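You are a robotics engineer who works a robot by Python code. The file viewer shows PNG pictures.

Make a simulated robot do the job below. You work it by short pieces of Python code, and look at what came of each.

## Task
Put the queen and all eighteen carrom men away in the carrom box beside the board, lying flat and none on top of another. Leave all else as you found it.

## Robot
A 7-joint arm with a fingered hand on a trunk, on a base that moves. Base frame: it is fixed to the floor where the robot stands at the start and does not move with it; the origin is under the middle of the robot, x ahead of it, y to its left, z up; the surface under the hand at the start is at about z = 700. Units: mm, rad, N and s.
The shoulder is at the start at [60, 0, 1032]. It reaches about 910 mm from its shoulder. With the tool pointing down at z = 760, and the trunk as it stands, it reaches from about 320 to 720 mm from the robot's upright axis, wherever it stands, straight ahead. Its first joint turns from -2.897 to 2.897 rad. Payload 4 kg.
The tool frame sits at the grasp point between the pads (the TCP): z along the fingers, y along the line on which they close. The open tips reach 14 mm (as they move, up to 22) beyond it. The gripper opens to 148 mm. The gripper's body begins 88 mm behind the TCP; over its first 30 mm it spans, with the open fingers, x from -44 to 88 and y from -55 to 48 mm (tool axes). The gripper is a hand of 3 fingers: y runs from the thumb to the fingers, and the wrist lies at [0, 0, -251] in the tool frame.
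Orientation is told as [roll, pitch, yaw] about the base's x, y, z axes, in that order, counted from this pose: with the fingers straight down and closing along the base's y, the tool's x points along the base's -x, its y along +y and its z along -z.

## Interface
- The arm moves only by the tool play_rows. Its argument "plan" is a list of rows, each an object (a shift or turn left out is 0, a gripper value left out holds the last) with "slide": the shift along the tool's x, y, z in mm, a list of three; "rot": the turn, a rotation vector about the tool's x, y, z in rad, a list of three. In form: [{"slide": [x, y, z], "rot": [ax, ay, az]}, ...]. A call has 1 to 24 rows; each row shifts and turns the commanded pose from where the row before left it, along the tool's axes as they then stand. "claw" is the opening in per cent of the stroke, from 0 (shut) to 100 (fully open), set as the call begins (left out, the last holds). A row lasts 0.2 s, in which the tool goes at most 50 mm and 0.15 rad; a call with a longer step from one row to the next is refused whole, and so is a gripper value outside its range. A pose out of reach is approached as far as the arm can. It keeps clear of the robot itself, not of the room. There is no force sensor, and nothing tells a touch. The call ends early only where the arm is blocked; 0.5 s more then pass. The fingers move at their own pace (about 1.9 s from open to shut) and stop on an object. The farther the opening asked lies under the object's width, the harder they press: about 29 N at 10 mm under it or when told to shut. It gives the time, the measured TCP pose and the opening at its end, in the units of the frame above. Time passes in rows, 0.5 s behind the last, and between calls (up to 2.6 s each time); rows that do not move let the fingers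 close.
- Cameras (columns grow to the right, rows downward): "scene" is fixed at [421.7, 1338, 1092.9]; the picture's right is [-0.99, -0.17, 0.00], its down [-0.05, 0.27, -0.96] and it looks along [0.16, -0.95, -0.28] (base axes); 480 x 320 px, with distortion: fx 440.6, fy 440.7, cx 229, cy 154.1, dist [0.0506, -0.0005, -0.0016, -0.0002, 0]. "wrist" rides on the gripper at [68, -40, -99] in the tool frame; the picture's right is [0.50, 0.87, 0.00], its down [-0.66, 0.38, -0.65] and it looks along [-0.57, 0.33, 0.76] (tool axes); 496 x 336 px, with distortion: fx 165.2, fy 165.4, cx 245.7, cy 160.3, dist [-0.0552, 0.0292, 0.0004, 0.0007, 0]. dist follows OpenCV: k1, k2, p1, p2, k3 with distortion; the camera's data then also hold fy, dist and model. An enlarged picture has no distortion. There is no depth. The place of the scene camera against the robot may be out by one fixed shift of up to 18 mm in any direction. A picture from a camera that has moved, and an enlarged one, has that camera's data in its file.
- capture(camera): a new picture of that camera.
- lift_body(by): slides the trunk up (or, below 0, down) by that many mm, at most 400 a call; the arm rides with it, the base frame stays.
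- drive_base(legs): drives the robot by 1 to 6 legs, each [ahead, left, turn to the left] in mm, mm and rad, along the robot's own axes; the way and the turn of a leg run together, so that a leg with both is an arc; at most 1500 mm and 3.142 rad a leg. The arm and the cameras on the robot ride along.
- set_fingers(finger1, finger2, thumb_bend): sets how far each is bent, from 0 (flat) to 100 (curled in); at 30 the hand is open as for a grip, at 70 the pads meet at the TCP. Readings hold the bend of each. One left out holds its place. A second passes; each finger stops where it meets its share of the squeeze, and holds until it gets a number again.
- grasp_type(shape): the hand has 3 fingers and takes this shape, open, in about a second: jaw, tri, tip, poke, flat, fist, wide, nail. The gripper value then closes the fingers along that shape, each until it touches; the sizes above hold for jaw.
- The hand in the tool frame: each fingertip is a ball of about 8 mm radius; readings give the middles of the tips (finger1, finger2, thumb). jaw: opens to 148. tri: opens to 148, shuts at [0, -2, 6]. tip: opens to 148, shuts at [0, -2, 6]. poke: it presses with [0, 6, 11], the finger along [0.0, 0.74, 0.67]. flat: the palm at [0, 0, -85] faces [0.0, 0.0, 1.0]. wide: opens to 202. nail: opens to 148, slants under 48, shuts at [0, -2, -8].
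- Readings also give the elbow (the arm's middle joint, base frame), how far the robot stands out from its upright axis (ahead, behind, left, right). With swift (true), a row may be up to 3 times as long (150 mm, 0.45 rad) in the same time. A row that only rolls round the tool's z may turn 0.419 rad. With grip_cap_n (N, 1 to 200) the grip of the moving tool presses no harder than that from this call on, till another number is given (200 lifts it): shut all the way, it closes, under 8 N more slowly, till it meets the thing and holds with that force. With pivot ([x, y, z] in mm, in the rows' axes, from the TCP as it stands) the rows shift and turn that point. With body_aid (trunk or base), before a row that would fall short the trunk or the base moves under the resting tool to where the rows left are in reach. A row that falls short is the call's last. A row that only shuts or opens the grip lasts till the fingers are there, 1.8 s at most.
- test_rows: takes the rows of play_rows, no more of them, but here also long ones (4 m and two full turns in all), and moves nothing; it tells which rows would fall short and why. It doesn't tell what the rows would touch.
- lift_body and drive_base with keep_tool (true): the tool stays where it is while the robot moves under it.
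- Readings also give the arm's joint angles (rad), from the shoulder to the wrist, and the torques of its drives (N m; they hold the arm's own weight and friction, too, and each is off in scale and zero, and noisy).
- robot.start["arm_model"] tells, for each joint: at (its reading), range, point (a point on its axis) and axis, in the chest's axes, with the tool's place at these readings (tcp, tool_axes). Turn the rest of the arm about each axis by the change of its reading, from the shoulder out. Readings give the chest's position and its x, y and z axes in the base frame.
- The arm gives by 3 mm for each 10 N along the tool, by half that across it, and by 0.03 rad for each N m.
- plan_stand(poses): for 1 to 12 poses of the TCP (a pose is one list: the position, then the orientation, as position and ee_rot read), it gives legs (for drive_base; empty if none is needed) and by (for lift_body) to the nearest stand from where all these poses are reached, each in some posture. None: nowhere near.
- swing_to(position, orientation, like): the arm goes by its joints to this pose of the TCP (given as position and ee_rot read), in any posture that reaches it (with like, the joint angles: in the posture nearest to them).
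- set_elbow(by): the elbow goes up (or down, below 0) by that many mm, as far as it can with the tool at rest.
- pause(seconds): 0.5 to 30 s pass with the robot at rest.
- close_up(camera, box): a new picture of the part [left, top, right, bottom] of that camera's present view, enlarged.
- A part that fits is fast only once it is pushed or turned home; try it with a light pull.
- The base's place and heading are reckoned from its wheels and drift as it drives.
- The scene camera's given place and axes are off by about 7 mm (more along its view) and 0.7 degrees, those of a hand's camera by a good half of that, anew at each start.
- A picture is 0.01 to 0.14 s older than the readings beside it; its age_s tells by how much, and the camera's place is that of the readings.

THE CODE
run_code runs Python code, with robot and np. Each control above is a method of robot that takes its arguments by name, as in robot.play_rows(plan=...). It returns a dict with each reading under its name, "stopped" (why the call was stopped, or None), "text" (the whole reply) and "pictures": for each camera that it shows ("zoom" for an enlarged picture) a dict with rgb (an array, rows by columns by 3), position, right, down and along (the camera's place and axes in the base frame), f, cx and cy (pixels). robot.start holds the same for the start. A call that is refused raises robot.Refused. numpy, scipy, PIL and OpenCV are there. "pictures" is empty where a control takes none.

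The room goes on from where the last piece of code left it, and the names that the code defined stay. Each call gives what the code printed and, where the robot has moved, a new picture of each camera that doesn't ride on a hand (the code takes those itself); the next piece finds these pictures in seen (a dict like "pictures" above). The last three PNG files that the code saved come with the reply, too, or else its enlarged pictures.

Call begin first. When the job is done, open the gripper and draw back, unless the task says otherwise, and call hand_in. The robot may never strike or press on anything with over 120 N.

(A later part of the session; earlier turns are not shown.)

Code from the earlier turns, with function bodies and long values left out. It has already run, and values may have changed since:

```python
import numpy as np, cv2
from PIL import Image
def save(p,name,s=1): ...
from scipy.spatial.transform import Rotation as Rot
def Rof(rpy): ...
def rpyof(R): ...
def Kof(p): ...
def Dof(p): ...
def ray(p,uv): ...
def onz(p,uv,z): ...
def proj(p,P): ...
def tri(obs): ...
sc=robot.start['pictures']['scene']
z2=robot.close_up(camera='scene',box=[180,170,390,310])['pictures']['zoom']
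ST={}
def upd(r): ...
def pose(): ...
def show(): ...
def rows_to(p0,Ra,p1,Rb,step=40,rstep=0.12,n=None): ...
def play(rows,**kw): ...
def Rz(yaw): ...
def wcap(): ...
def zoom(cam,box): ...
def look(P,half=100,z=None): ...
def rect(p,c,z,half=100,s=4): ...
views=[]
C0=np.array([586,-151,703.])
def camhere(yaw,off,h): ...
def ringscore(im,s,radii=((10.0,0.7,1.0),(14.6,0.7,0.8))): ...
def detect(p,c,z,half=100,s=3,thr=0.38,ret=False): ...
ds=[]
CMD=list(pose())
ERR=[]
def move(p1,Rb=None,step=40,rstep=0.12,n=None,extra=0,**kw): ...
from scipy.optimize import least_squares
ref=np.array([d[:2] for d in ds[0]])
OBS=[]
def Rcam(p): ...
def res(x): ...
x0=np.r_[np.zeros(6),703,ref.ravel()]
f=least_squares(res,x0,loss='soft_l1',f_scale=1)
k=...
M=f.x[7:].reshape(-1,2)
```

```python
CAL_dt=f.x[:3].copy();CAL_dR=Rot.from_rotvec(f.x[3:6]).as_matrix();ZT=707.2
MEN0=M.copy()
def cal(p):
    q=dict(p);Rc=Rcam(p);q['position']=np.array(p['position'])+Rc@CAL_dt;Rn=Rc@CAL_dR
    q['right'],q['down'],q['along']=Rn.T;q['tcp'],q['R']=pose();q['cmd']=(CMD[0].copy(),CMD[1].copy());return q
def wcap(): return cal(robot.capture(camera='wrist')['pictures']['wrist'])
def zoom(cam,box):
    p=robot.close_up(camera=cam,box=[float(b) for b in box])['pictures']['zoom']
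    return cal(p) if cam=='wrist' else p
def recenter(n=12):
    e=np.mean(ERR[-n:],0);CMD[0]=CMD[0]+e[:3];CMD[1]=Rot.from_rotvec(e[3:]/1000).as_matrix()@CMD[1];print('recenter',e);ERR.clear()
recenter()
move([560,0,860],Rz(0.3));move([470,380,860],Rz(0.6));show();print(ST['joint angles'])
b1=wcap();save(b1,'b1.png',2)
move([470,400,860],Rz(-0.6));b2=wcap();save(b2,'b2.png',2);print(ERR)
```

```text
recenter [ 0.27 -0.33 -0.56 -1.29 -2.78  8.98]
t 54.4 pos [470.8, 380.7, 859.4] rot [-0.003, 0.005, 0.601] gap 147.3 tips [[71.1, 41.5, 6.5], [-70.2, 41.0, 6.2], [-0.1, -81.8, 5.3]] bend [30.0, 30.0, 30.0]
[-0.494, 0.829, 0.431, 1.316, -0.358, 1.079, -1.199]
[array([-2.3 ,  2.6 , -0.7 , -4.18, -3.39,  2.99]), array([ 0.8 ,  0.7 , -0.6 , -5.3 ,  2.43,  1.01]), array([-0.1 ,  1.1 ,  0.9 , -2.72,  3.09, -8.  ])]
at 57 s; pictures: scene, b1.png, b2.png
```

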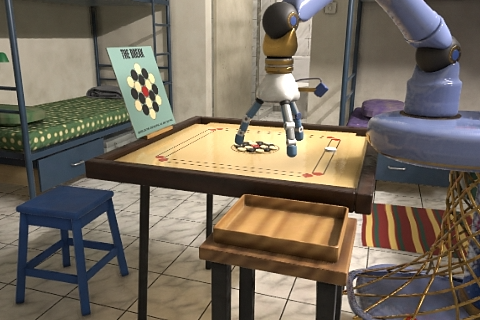

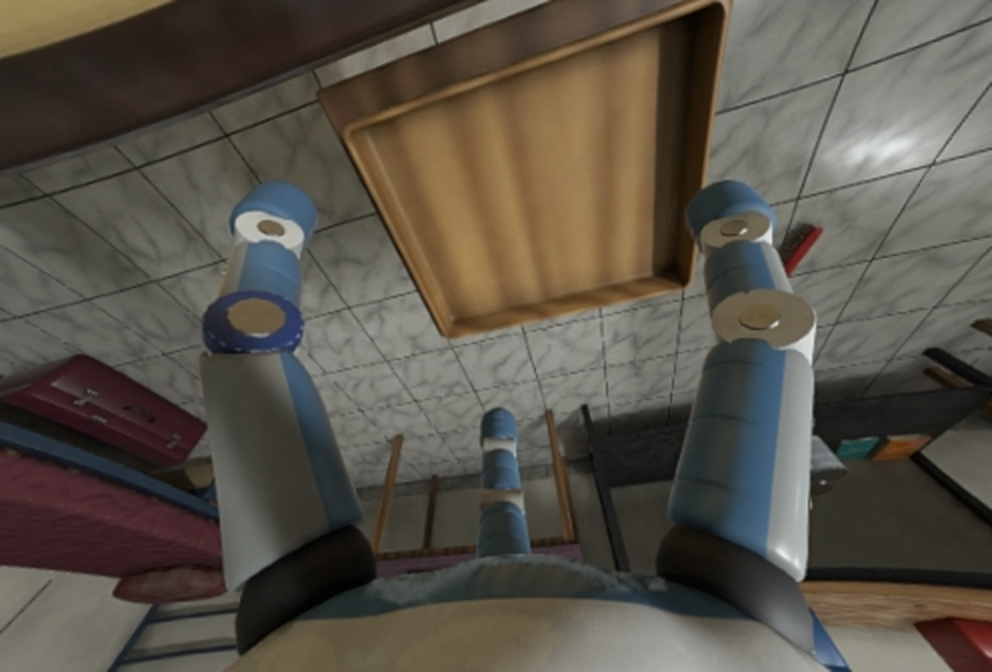

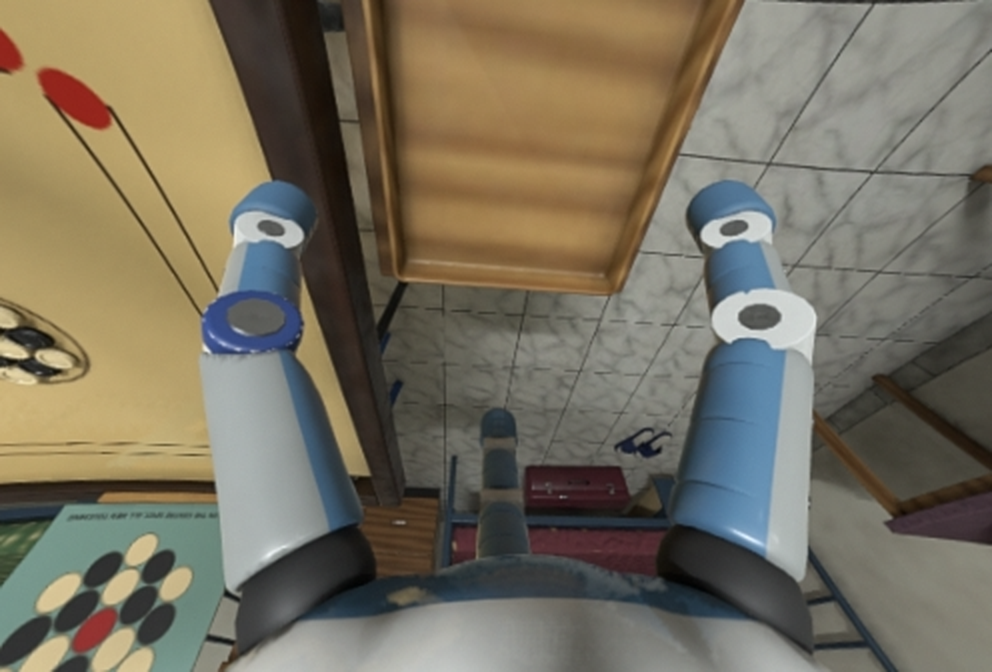

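```python
print(tri([(b1,(347/2,130/2)),(b2,(398/2,279/2)),(z2,(148,57))]))
print(tri([(b1,(447/2,337/2)),(b2,(618/2,292/2)),(z2,(77,134))]))
print(tri([(b1,(347/2,130/2)),(b2,(398/2,279/2))]))
print(tri([(b1,(447/2,337/2)),(b2,(618/2,292/2))]))
print(tri([(b1,(727/2,2/2)),(z2,(384,86))]))
print(tri([(b1,(690/2,285/2)),(z2,(363,177))]))
move([400,420,880],Rz(-0.6));b3=wcap();save(b3,'b1.png',2)
move([460,360,890],Rz(0.9));b4=wcap();save(b4,'b2.png',2)
```

```text
(array([558.13, 297.71, 685.2 ]), [array([-2.6,  0.2]), array([ 0.9, -0.8]), array([2. , 0.1])])
(array([593.88, 514.3 , 689.17]), [array([0.2, 0.6]), array([-0.8,  1. ]), array([2.1, 2.1])])
(array([550.39, 300.  , 697.97]), [array([-0.4,  0.9]), array([-0.4, -0.6])])
(array([597.98, 518.99, 680.68]), [array([ 0., -0.]), array([0., 0.])])
(array([306.43, 346.92, 691.12]), [array([-5.3,  3.1]), array([ 4.7, -1.8])])
(array([341.25, 553.89, 692.22]), [array([-2.2,  0.4]), array([ 4.8, -1. ])])
at 61 s; pictures: scene, b1.png, b2.png
```

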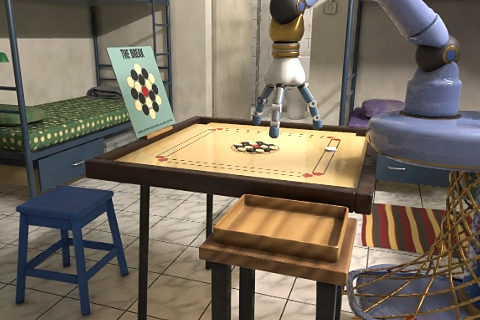

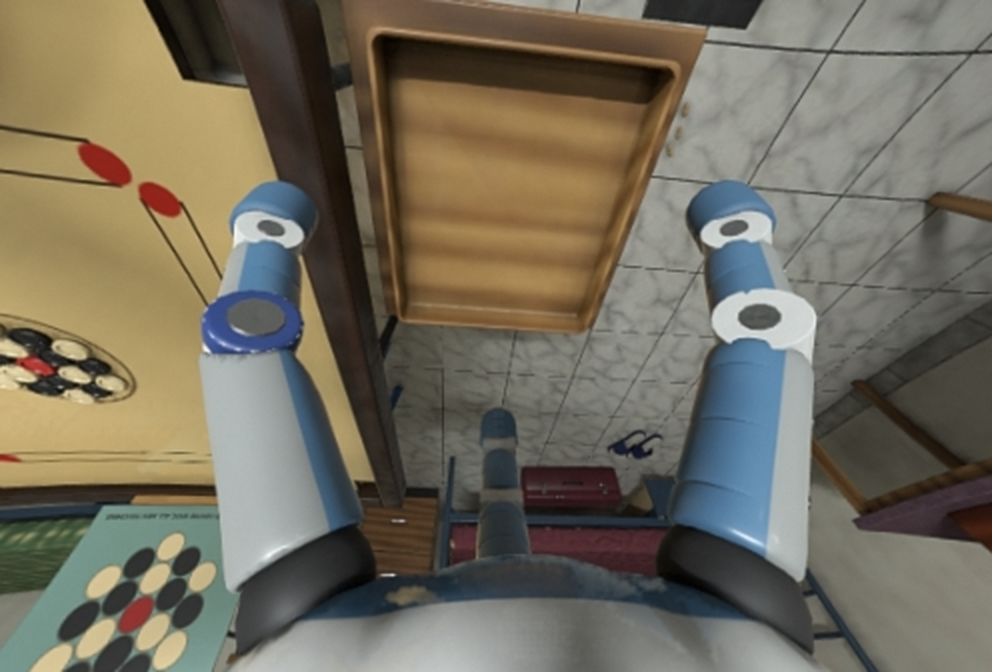

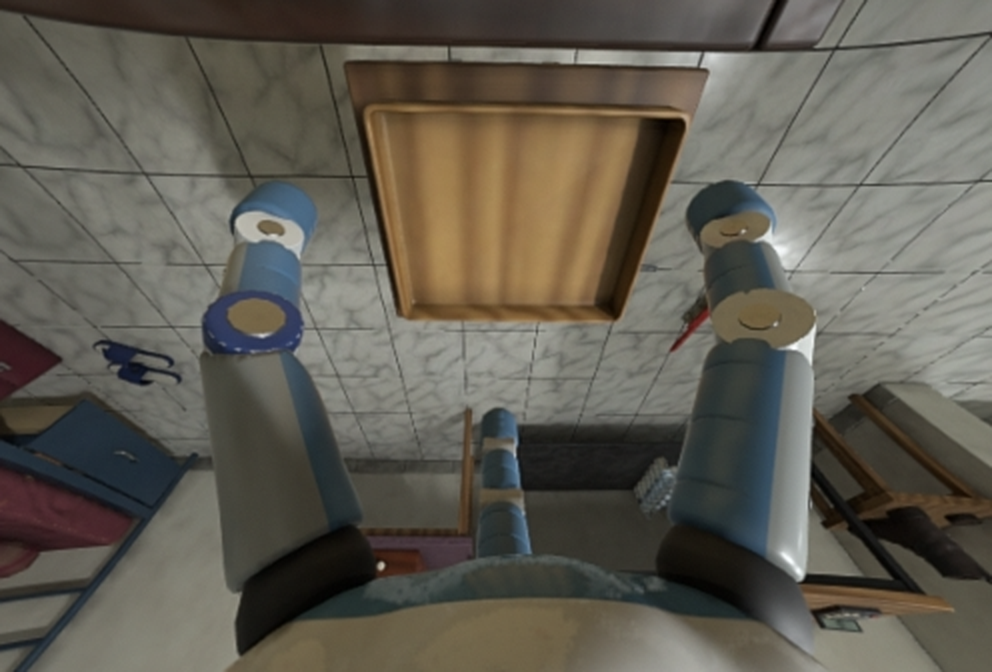

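```python
for a,b in [((371,31),(688,112)),((680,62),(620,320)),((588,331),(402,319)),((400,321),(366,105))]:
    print(tri([(b3,np.array(a)/2),(b4,np.array(b)/2)]))
for a,b in [((707,30),(707,75))]: pass
BC=np.array([450,430,690.])
zb4=zoom('wrist',[170,35,360,170]);save(zb4,'b2.png',2)
ims=[rect(b,BC,688,170,2) for b in (b3,b4)]+[]
Image.fromarray(np.hstack(ims)).save('r.png')
```

```text
(array([302.67, 340.87, 687.11]), [array([-0.6, -0.6]), array([-0.5,  0.5])])
(array([336.97, 553.58, 691.64]), [array([ 0., -0.]), array([ 0., -0.])])
(array([601.13, 519.9 , 680.72]), [array([0.1, 0.1]), array([ 0. , -0.1])])
(array([553.54, 297.1 , 694.07]), [array([-0.4, -0.3]), array([-0.4,  0.7])])
at 61 s; pictures: b2.png, r.png
```

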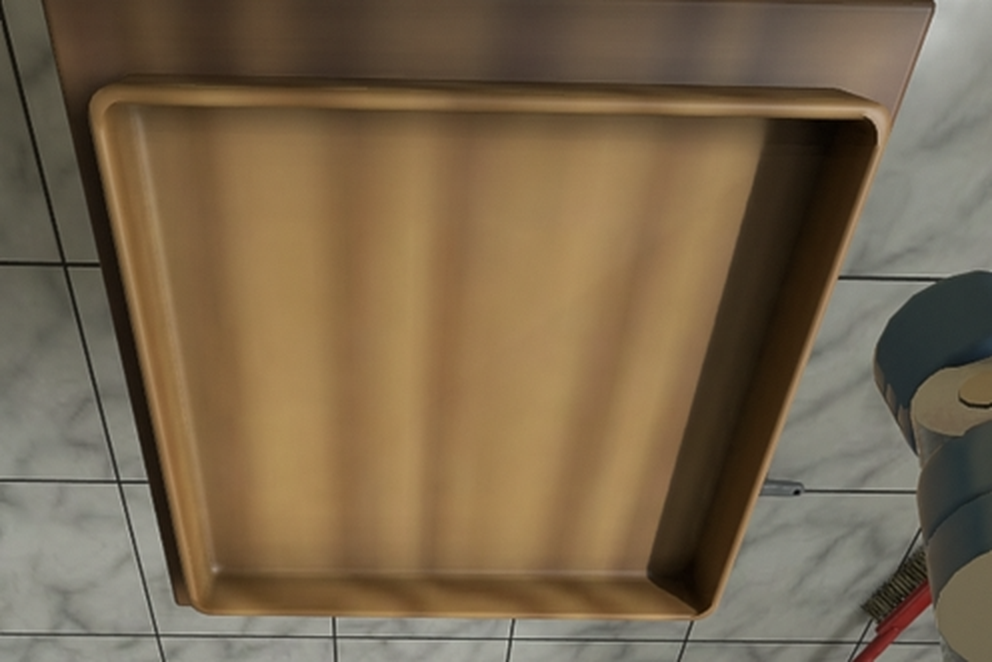

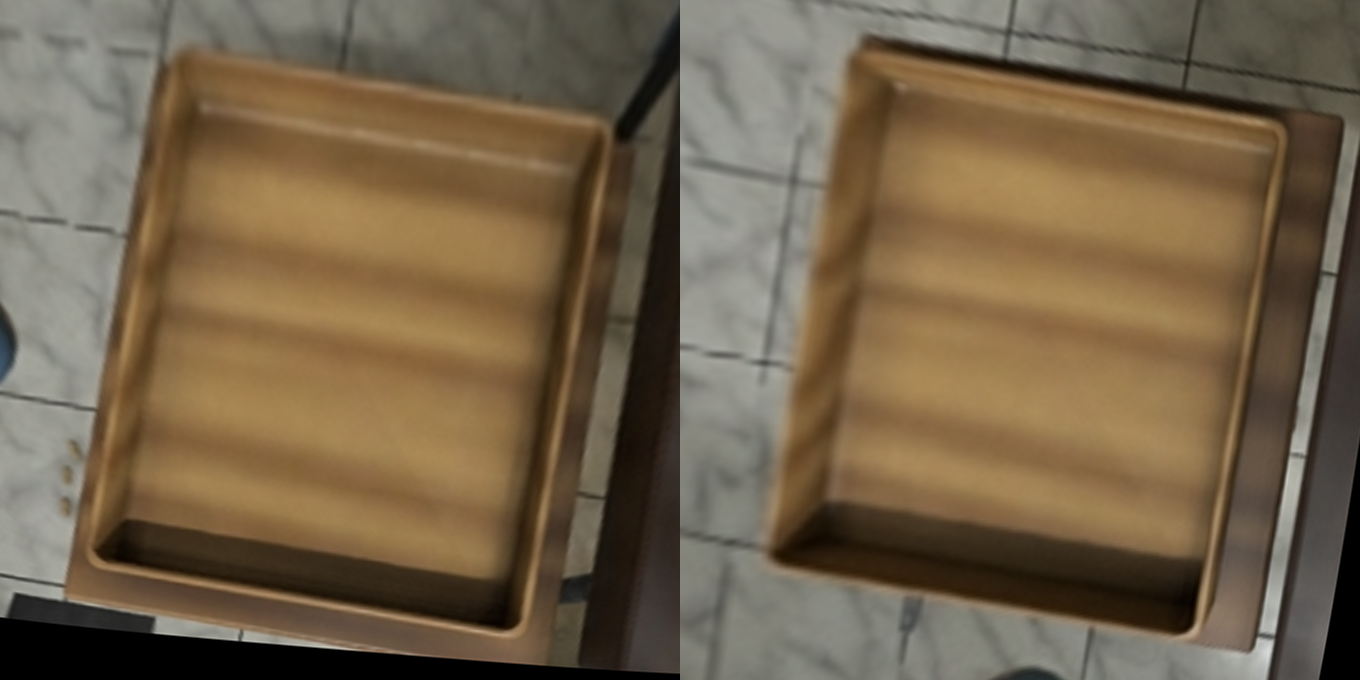

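```python
import time
t0=time.time()
BOXC=np.array([448.5,425.]);BOXA=-0.175
move([540,0,860],Rz(0));move([520,-140,790],Rz(0))
upd(robot.grasp_type(shape='poke'));show()
print(MEN0)
m=MEN0[18]
move([m[0],m[1]-1.3,745]);show()
w=wcap();save(w,'w.png',2)
c=proj(sc,[m[0],m[1],725])[0];save(zoom('scene',[c[0]-40,c[1]-30,c[0]+40,c[1]+23]),'z.png',2)
print(time.time()-t0)
```

```text
t 66.0 pos [520.8, -141.1, 787.7] rot [-0.004, 0.003, -0.006] gap 0.0 tips [[15.2, 8.3, -31.0], [-14.7, 8.0, -29.1], [-0.4, 1.1, 4.6]] bend [78.0, 78.0, 92.0]
[[ 642.39 -171.8 ]
 [ 630.79 -141.46]
 [ 621.11 -196.57]
 [ 620.07 -110.58]
 [ 610.03 -166.31]
 [ 600.61 -221.55]
 [ 599.19 -135.63]
 [ 589.42 -191.06]
 [ 587.92 -105.48]
 [ 578.35 -160.63]
 [ 568.64 -215.81]
 [ 567.31 -130.52]
 [ 557.73 -185.61]
 [ 555.98  -99.54]
 [ 546.37 -154.99]
 [ 536.54 -210.41]
 [ 535.34 -124.88]
 [ 525.77 -180.05]
 [ 514.38 -149.42]]
t 66.9 pos [513.8, -152.5, 743.4] rot [-0.004, 0.003, -0.006] gap 0.0 tips [[16.0, 8.7, -31.7], [-16.6, 8.8, -31.9], [-0.3, -0.1, 5.7]] bend [78.0, 78.0, 89.0]
4.99844765663147
at 67 s; pictures: scene, w.png, z.png
```

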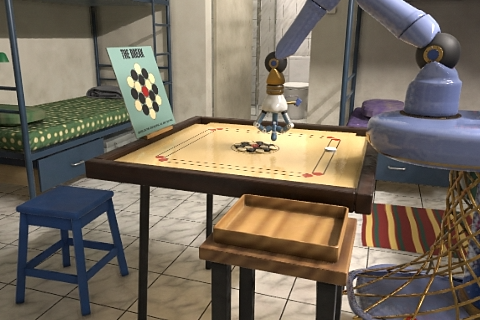

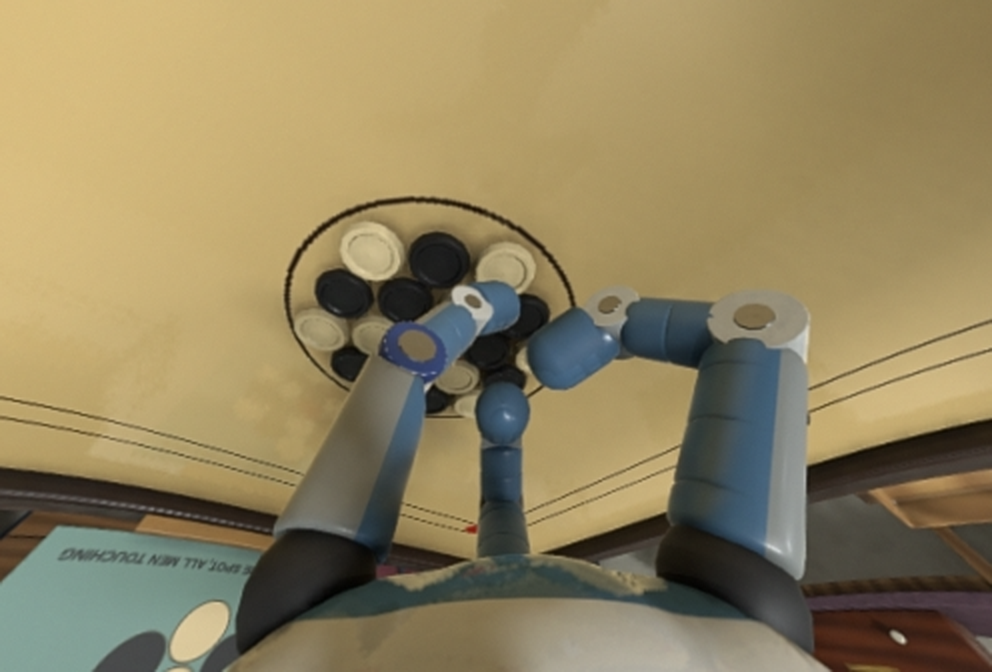

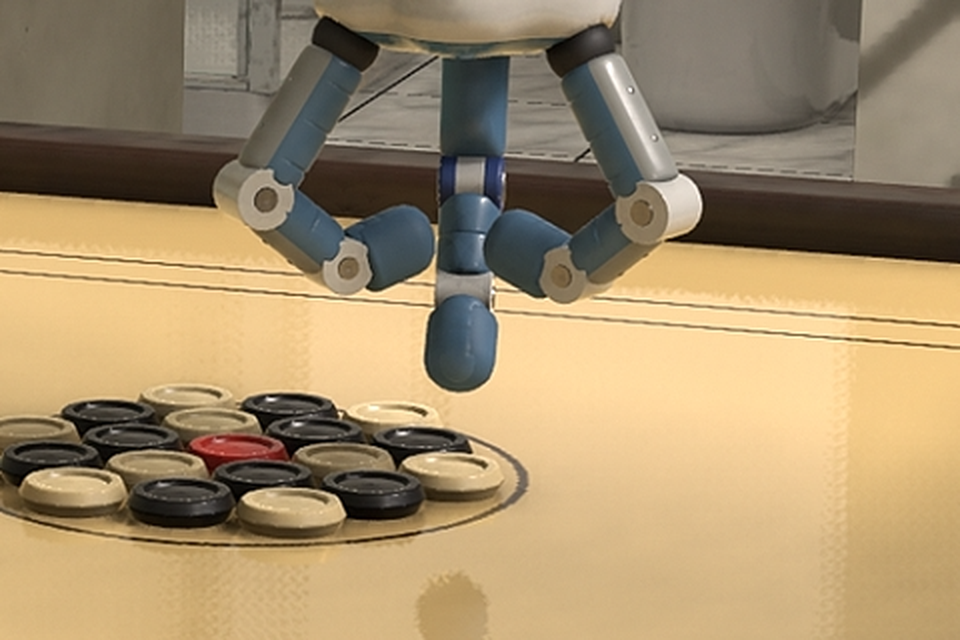

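```python
m=MEN0[18]
for z in (728,724,722,721,720,719,718):
    move([m[0],m[1],z]);print(z,ST['position'],ST['fingertips'][2],ST['joint torques'],ST['joint angles'])
c=proj(sc,[m[0],m[1],715])[0];save(zoom('scene',[c[0]-40,c[1]-30,c[0]+40,c[1]+23]),'z.png',2)
save(zoom('wrist',[190,110,310,190]),'w.png',2)
```

```text
728 [513.8, -150.0, 727.0] [-0.3, -0.1, 5.7] [-0.8, -17.33, 0.92, -4.44, 0.02, -0.15, -0.04] [0.45, 0.845, 0.176, 1.738, -0.25, 0.585, -1.689]
724 [513.8, -149.9, 723.5] [-0.3, -0.1, 5.7] [-0.79, -16.9, 1.23, -4.85, -0.02, -0.14, -0.07] [0.45, 0.852, 0.175, 1.737, -0.251, 0.578, -1.688]
722 [514.5, -149.6, 722.7] [-0.3, -0.1, 5.7] [-0.41, -15.87, 1.64, -4.76, 0.07, -0.02, -0.1] [0.449, 0.853, 0.175, 1.738, -0.251, 0.574, -1.686]
721 [514.6, -149.9, 722.4] [0.2, 0.3, 4.2] [-0.81, -15.51, 1.51, -4.06, 0.19, -0.05, -0.05] [0.449, 0.855, 0.175, 1.737, -0.251, 0.574, -1.686]
720 [514.7, -149.8, 722.5] [0.2, 2.5, 5.8] [-1.41, -13.38, 1.65, -2.96, 0.17, -0.14, -0.03] [0.447, 0.853, 0.173, 1.737, -0.251, 0.572, -1.686]
719 [514.7, -148.1, 722.2] [0.1, 2.0, 4.3] [-0.81, -12.95, 2.02, -2.68, 0.29, 0.04, -0.08] [0.447, 0.855, 0.173, 1.737, -0.251, 0.571, -1.684]
718 [514.5, -147.6, 722.4] [0.1, 2.0, 4.3] [-0.77, -11.03, 1.29, -1.13, 0.23, 0.28, -0.04] [0.447, 0.853, 0.173, 1.74, -0.251, 0.567, -1.682]
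at 71 s; pictures: scene, z.png, w.png
```

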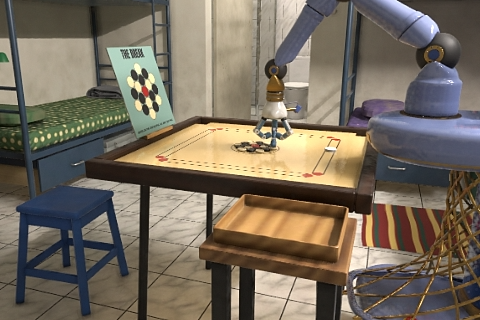

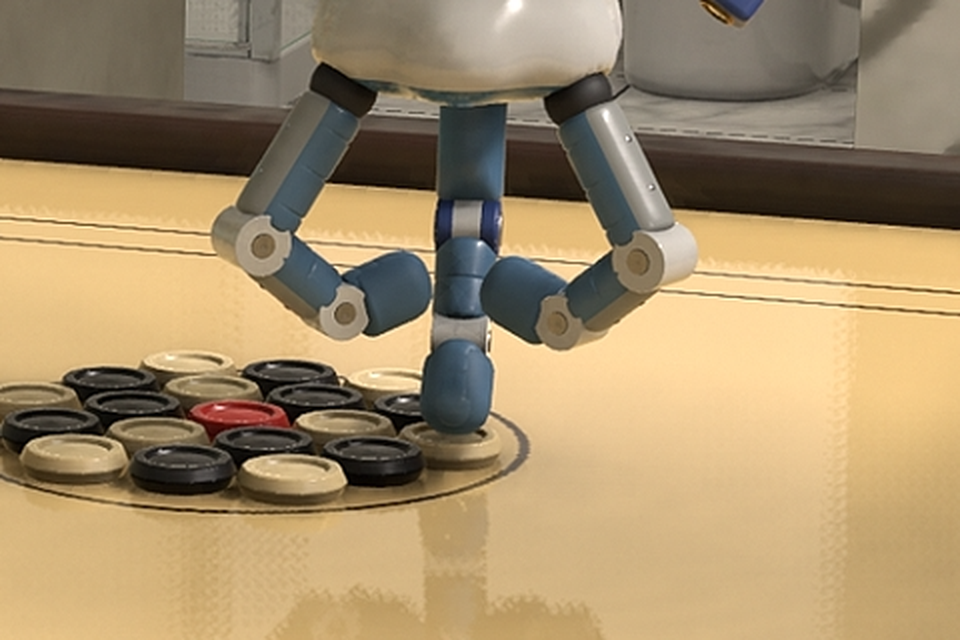

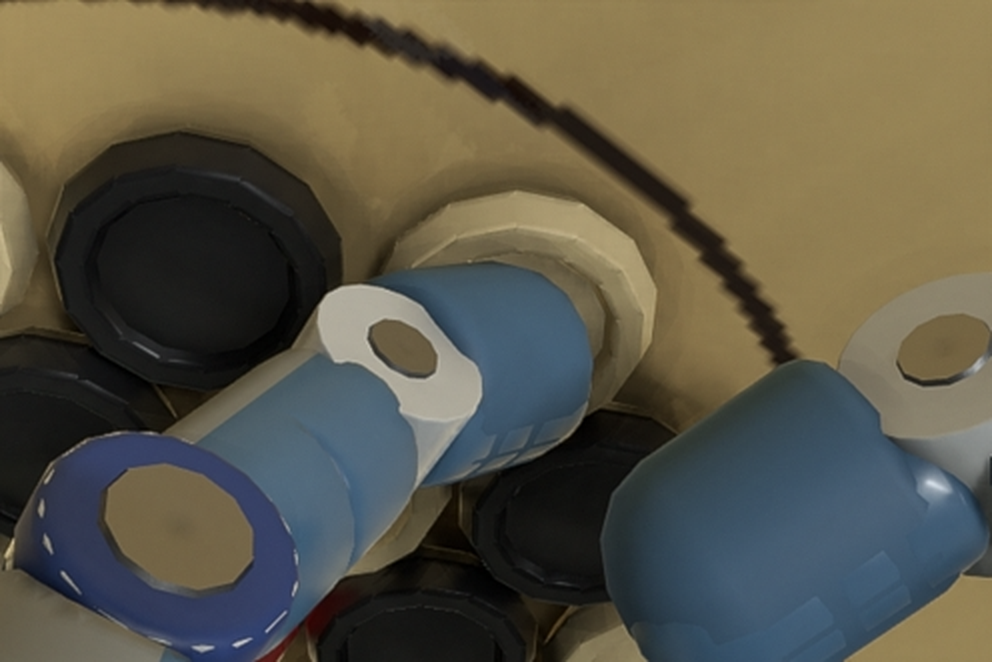

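```python
ERR.clear()
move([m[0],m[1],721]);print(ST['joint torques'])
move([445,-137,721],step=10);show();print(ST['joint torques'])
move([445,-137,760],step=20)
upd(robot.grasp_type(shape='nail'))
move([480,-150,810])
p,w=look([520,-150,708],130);d,im=detect(p,[540,-150],ZT,130,3,ret=True);Image.fromarray(im).save('r.png');print(np.array([x[:3] for x in d]))
```

```text
[-0.51, -14.45, 0.43, -3.74, -0.03, 0.13, -0.06]
t 73.4 pos [443.2, -134.9, 722.4] rot [-0.004, 0.002, -0.005] gap 0.0 tips [[16.0, 8.7, -31.7], [-16.6, 8.8, -31.9], [-0.1, 0.6, 5.7]] bend [78.0, 78.0, 90.0]
[-0.56, -14.0, 1.1, -4.03, 0.1, 0.04, -0.08]
[[ 645.63 -171.08    0.47]
 [ 631.43 -142.17    0.5 ]
 [ 621.92 -195.98    0.53]
 [ 618.77 -110.77    0.48]
 [ 610.9  -166.08    0.57]
 [ 603.14 -220.87    0.53]
 [ 601.86 -134.54    0.56]
 [ 592.15 -190.36    0.57]
 [ 588.31 -105.31    0.51]
 [ 578.97 -160.52    0.6 ]
 [ 569.67 -215.18    0.65]
 [ 567.53 -130.65    0.53]
 [ 558.34  -98.3     0.51]
 [ 558.45 -185.08    0.62]
 [ 548.5  -154.18    0.58]
 [ 538.56 -209.74    0.58]
 [ 535.73 -124.35    0.54]
 [ 526.35 -179.29    0.62]
 [ 493.72 -143.28    0.61]]
at 76 s; pictures: scene, r.png
```

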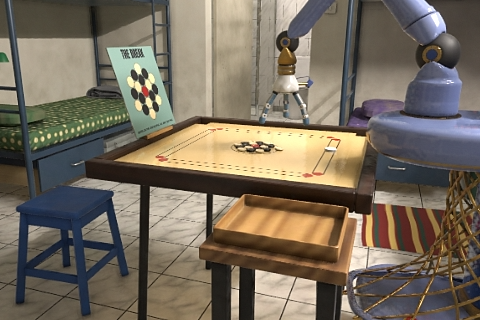

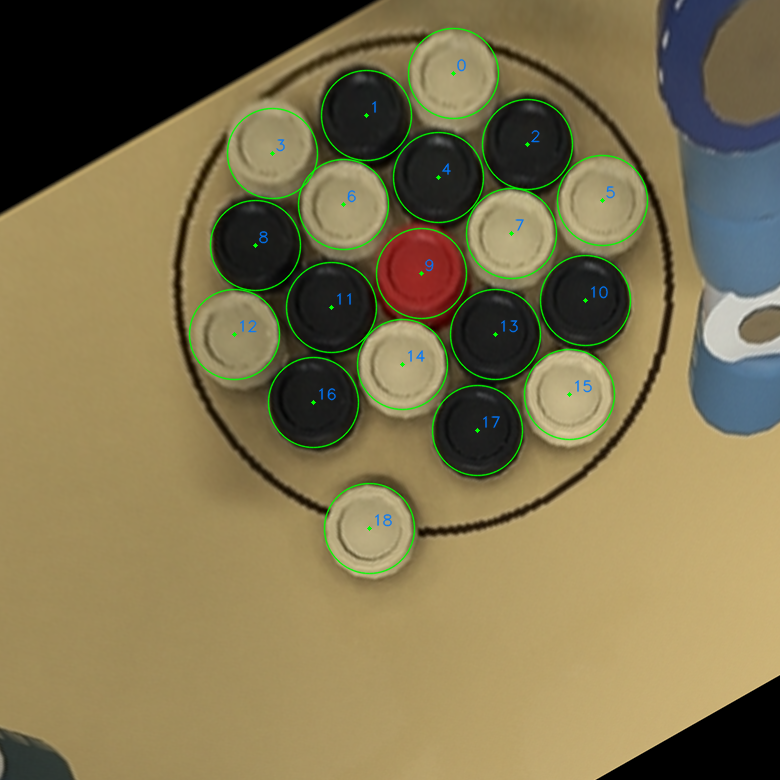

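```python
m=np.array([493.3,-143.8])
upd(robot.grasp_type(shape='poke'))
move([m[0],m[1],745]);move([m[0],m[1],726],step=10);print(ST['joint torques']);move([m[0],m[1],719.5],step=4);print(ST['position'],ST['joint torques'])
ims=[zoom('wrist',[205,110,295,170])['rgb']]
for k in range(1,4):
    move([m[0]-12*k,m[1]+2*k,719.5],step=4);print(ST['position'],ST['joint torques'],ST['fingertips'][2],ST['chest position'])
    ims.append(zoom('wrist',[205,110,295,170])['rgb'])
Image.fromarray(np.vstack([np.hstack(ims[:2]),np.hstack(ims[2:])])).save('r.png')
```

```text
[-0.89, -16.39, 1.05, -4.27, 0.08, -0.14, -0.05]
[492.2, -143.9, 723.0] [-1.35, -12.57, 1.88, -2.25, 0.25, 0.1, -0.06]
[481.8, -140.8, 721.9] [-0.4, -12.02, 0.5, -2.39, 0.0, 0.24, -0.09] [0.1, 0.9, 5.3] [-0.5, 0.9, 1032.3]
[469.6, -138.5, 722.5] [-0.68, -10.28, 0.39, -1.11, 0.07, 0.69, -0.07] [0.3, 0.7, 6.4] [-0.7, 0.9, 1032.4]
[455.7, -139.2, 719.3] [-1.04, -15.47, 0.86, -3.67, 0.04, 0.08, -0.04] [0.1, -4.7, 10.4] [-0.1, 0.7, 1032.1]
at 84 s; pictures: scene, r.png
```

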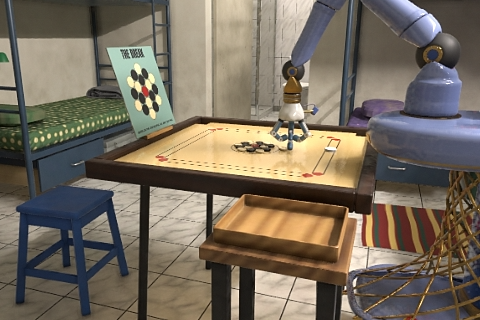

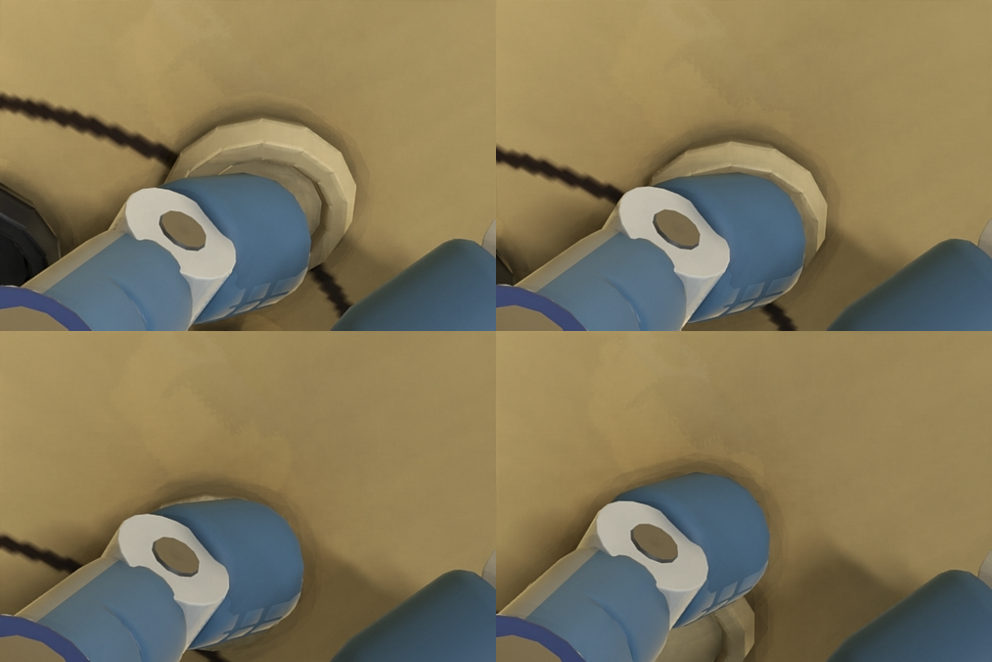

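```python
move([CMD[0][0],CMD[0][1],770],step=15)
upd(robot.grasp_type(shape='nail'))
move([490,-140,800])
p,w=look([500,-150,708],90);d,im=detect(p,[500,-150],ZT,90,3,ret=True);Image.fromarray(im).save('r.png');D=np.array([x[:3] for x in d]);m=D[D[:,0].argmin(),:2];print(m)
move([m[0],m[1],735],claw=29,extra=6);show()
save(zoom('wrist',[170,90,320,190]),'w.png',2)
```

```text
[ 478.74 -140.45]
t 88.9 pos [479.9, -139.6, 735.2] rot [0.0, -0.001, -0.005] gap 50.2 tips [[24.6, 15.3, -9.5], [-25.2, 14.1, -9.2], [-0.1, -31.2, -7.0]] bend [63.0, 63.0, 47.0]
at 89 s; pictures: scene, r.png, w.png
```

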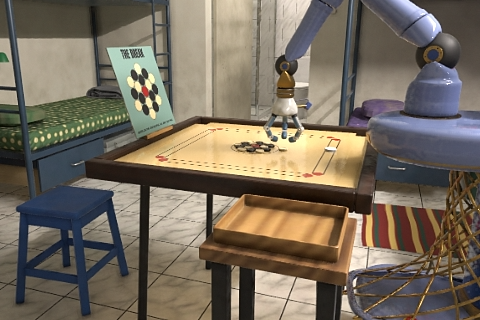

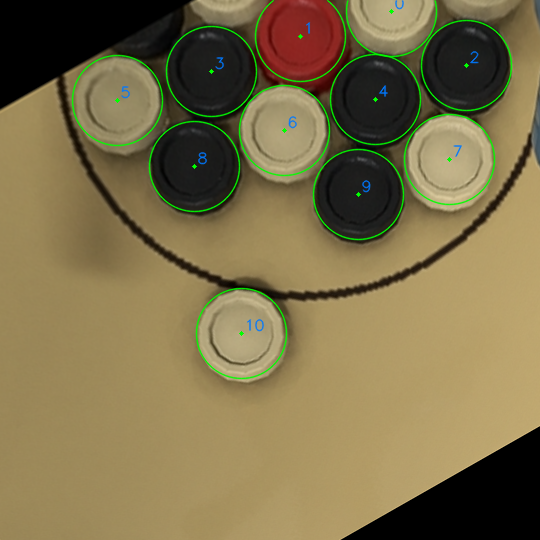

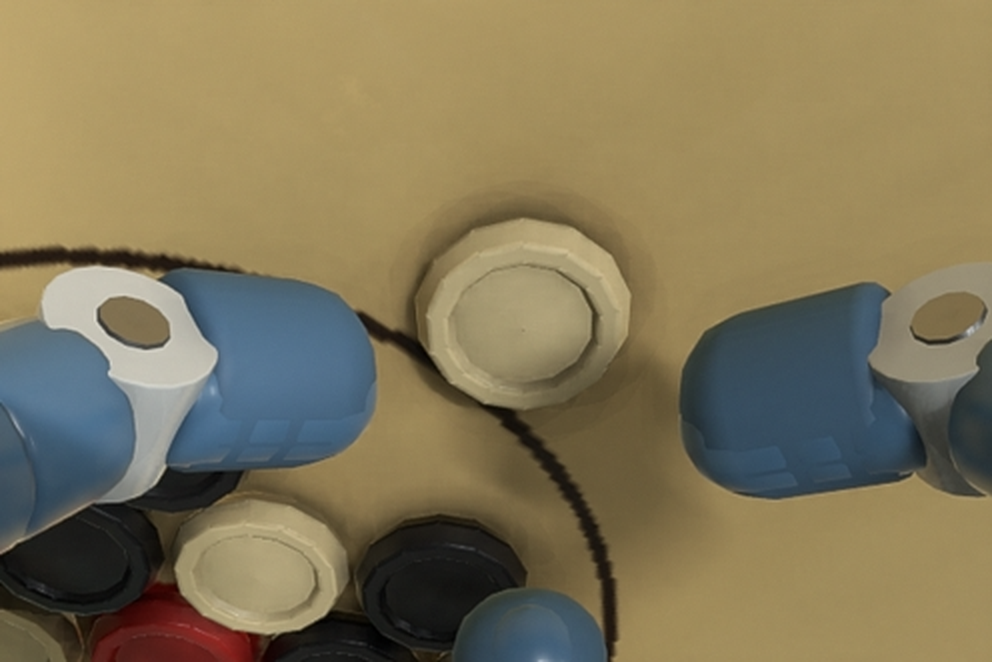

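```python
move([m[0],m[1],716],Rz(0.33),step=10);show()
for z in (708,705,703,702,701,700):
    move([m[0],m[1],z],step=4);print(z,ST['position'],ST['fingertips'],ST['joint torques'])
c=proj(sc,[m[0],m[1],715])[0];save(zoom('scene',[c[0]-40,c[1]-30,c[0]+40,c[1]+23]),'z.png',2)
save(zoom('wrist',[170,110,320,210]),'w.png',2)
```

```text
t 90.1 pos [478.5, -139.3, 716.3] rot [0.0, 0.002, 0.33] gap 42.3 tips [[26.1, 15.1, -8.5], [-24.8, 15.4, -9.2], [-0.2, -29.2, -8.4]] bend [63.0, 63.0, 51.0]
708 [478.2, -140.8, 708.2] [[26.1, 15.1, -8.5], [-25.8, 15.2, -8.5], [-0.2, -29.2, -8.4]] [-0.67, -15.66, 1.64, -3.92, 0.0, -0.13, -0.03]
705 [478.8, -138.9, 705.0] [[26.1, 15.1, -8.5], [-25.8, 15.2, -8.5], [-0.2, -29.2, -8.4]] [-0.8, -15.67, 1.68, -3.98, 0.07, -0.03, -0.09]
703 [478.3, -139.8, 702.4] [[26.1, 15.1, -8.5], [-25.8, 15.2, -8.5], [-0.2, -29.2, -8.4]] [-0.65, -15.84, 1.6, -4.19, 0.05, -0.13, -0.05]
702 [478.1, -138.4, 702.1] [[26.1, 15.1, -8.5], [-25.8, 15.2, -8.5], [-0.2, -29.2, -8.4]] [-0.95, -15.75, 1.57, -4.2, 0.0, -0.12, -0.06]
701 [478.8, -139.1, 701.1] [[26.1, 15.1, -8.5], [-25.8, 15.2, -8.5], [-0.2, -29.2, -8.4]] [-0.4, -15.55, 2.05, -3.84, 0.08, -0.05, -0.09]
700 [479.3, -140.1, 700.9] [[26.1, 15.1, -8.5], [-25.8, 15.2, -8.5], [-0.2, -29.2, -8.4]] [-0.55, -15.77, 1.58, -4.11, -0.01, -0.15, -0.08]
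at 93 s; pictures: scene, z.png, w.png
```

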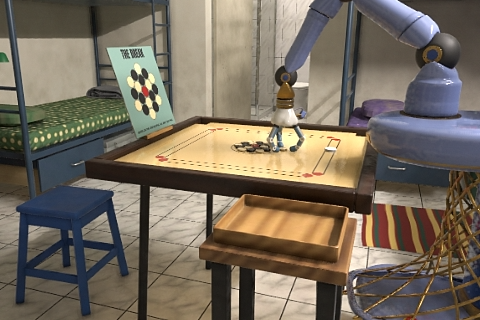

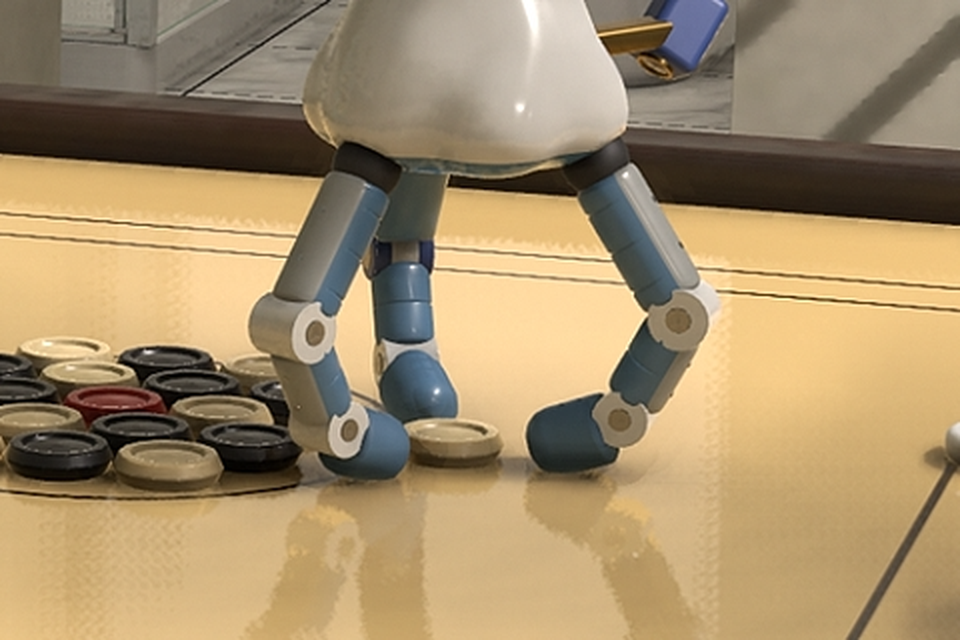

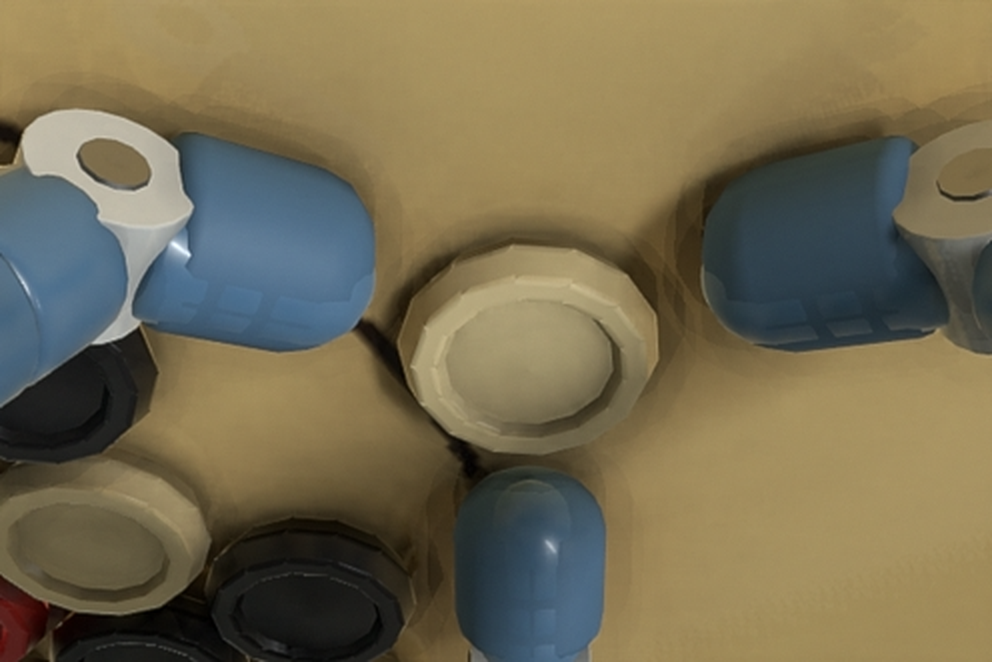

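```python
for z in (699,698,697):
    move([m[0],m[1],z],step=4);print(z,ST['position'],ST['fingertips'],ST['joint torques'])
    if ST['joint torques'][1]>-14.5: break
```

```text
699 [479.7, -139.2, 699.0] [[26.1, 15.1, -8.5], [-24.4, 14.8, -8.8], [-0.2, -29.2, -8.4]] [-0.58, -15.72, 2.12, -3.24, 0.08, -0.11, -0.08]
698 [479.3, -139.1, 698.9] [[26.1, 15.1, -8.5], [-26.1, 14.0, -9.0], [-0.2, -29.2, -8.4]] [-0.44, -14.47, 1.2, -2.4, 0.02, 0.26, -0.11]
at 94 s; pictures: scene
```

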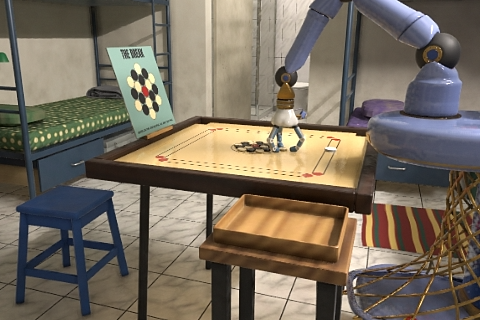

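```python
move([m[0],m[1],698.5],claw=0,grip_cap_n=5,extra=5);show()
a=zoom('wrist',[170,110,320,210])['rgb']
move([m[0],m[1],738.5],step=8);show()
b=zoom('wrist',[170,110,320,210])['rgb']
Image.fromarray(np.hstack([a,b])).save('w.png')
c=proj(sc,[m[0],m[1],735])[0];save(zoom('scene',[c[0]-40,c[1]-30,c[0]+40,c[1]+23]),'z.png',2)
```

```text
t 95.9 pos [477.1, -139.5, 698.3] rot [0.001, 0.001, 0.33] gap 28.2 tips [[18.4, 10.4, -9.5], [-18.1, 10.7, -9.3], [0.2, -22.0, -9.4]] bend [69.0, 69.0, 55.0]
t 97.3 pos [478.0, -138.6, 738.5] rot [0.001, 0.001, 0.329] gap 28.1 tips [[18.4, 10.4, -9.5], [-18.1, 10.7, -9.3], [0.2, -22.0, -9.4]] bend [69.0, 69.0, 55.0]
at 97 s; pictures: scene, w.png, z.png
```

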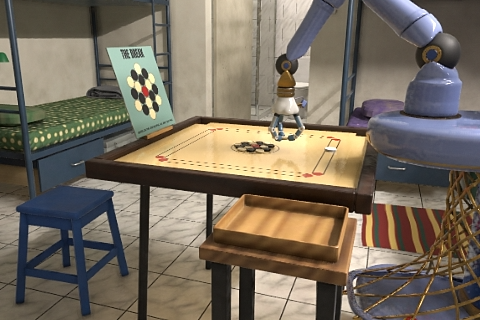

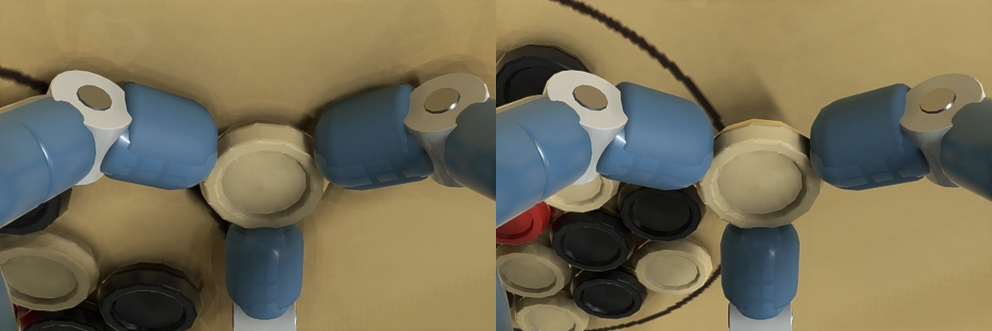

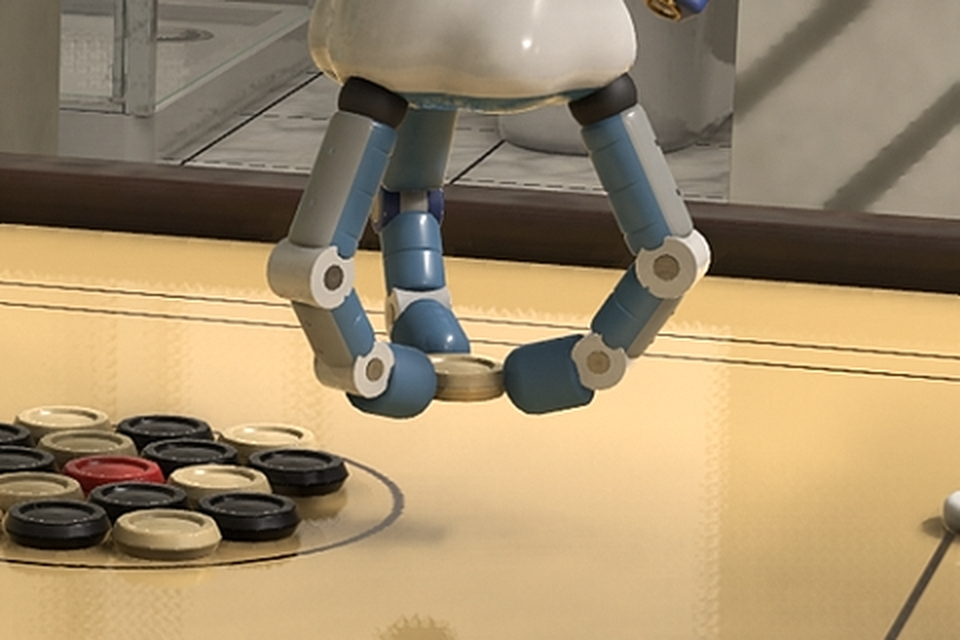

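```python
ZB=698.5
def B2W(u,v): 
    c,s=np.cos(BOXA),np.sin(BOXA);return BOXC+np.array([c*u-s*v,s*u+c*v])
def W2B(P):
    c,s=np.cos(BOXA),np.sin(BOXA);P=np.array(P)[...,:2]-BOXC;return np.stack([c*P[...,0]+s*P[...,1],-s*P[...,0]+c*P[...,1]],-1)
move([m[0],m[1],790],step=25)
move([500,150,790],step=35);move([*B2W(0,-10),790],Rz(0.87),step=35);show()
print('floor corner',tri([(zb4,(213/2,575/2)),(b3,(578/2,313/2))]))
bv=[]
for yaw,uv in [(0.87,(0,-10)),(-0.7,(0,0)),(-2.27,(0,10))]:
    move([*B2W(*uv),790],Rz(yaw),rstep=0.15);bv.append(zoom('wrist',[110,0,390,187]));print(ST['finger_gap'],ST['joint angles'])
    save(bv[-1],'b%d.png'%len(bv),2)
```

```text
t 102.7 pos [448.0, 415.0, 792.0] rot [-0.002, -0.002, 0.865] gap 26.7 tips [[18.0, 9.5, -8.3], [-17.9, 8.7, -7.7], [0.2, -22.0, -9.4]] bend [69.0, 69.0, 55.0]
floor corner (array([587.25, 510.65, 663.48]), [array([ 0.8, -1.5]), array([0.4, 0.6])])
27.2 [-0.562, 0.953, 0.436, 1.314, -0.429, 0.962, -1.356]
27.6 [-0.778, 0.942, 0.093, 1.257, -0.094, 0.948, 0.021]
26.9 [-0.976, 0.981, -0.243, 1.199, 0.243, 0.988, 1.405]
at 109 s; pictures: scene, b1.png, b2.png, b3.png
```

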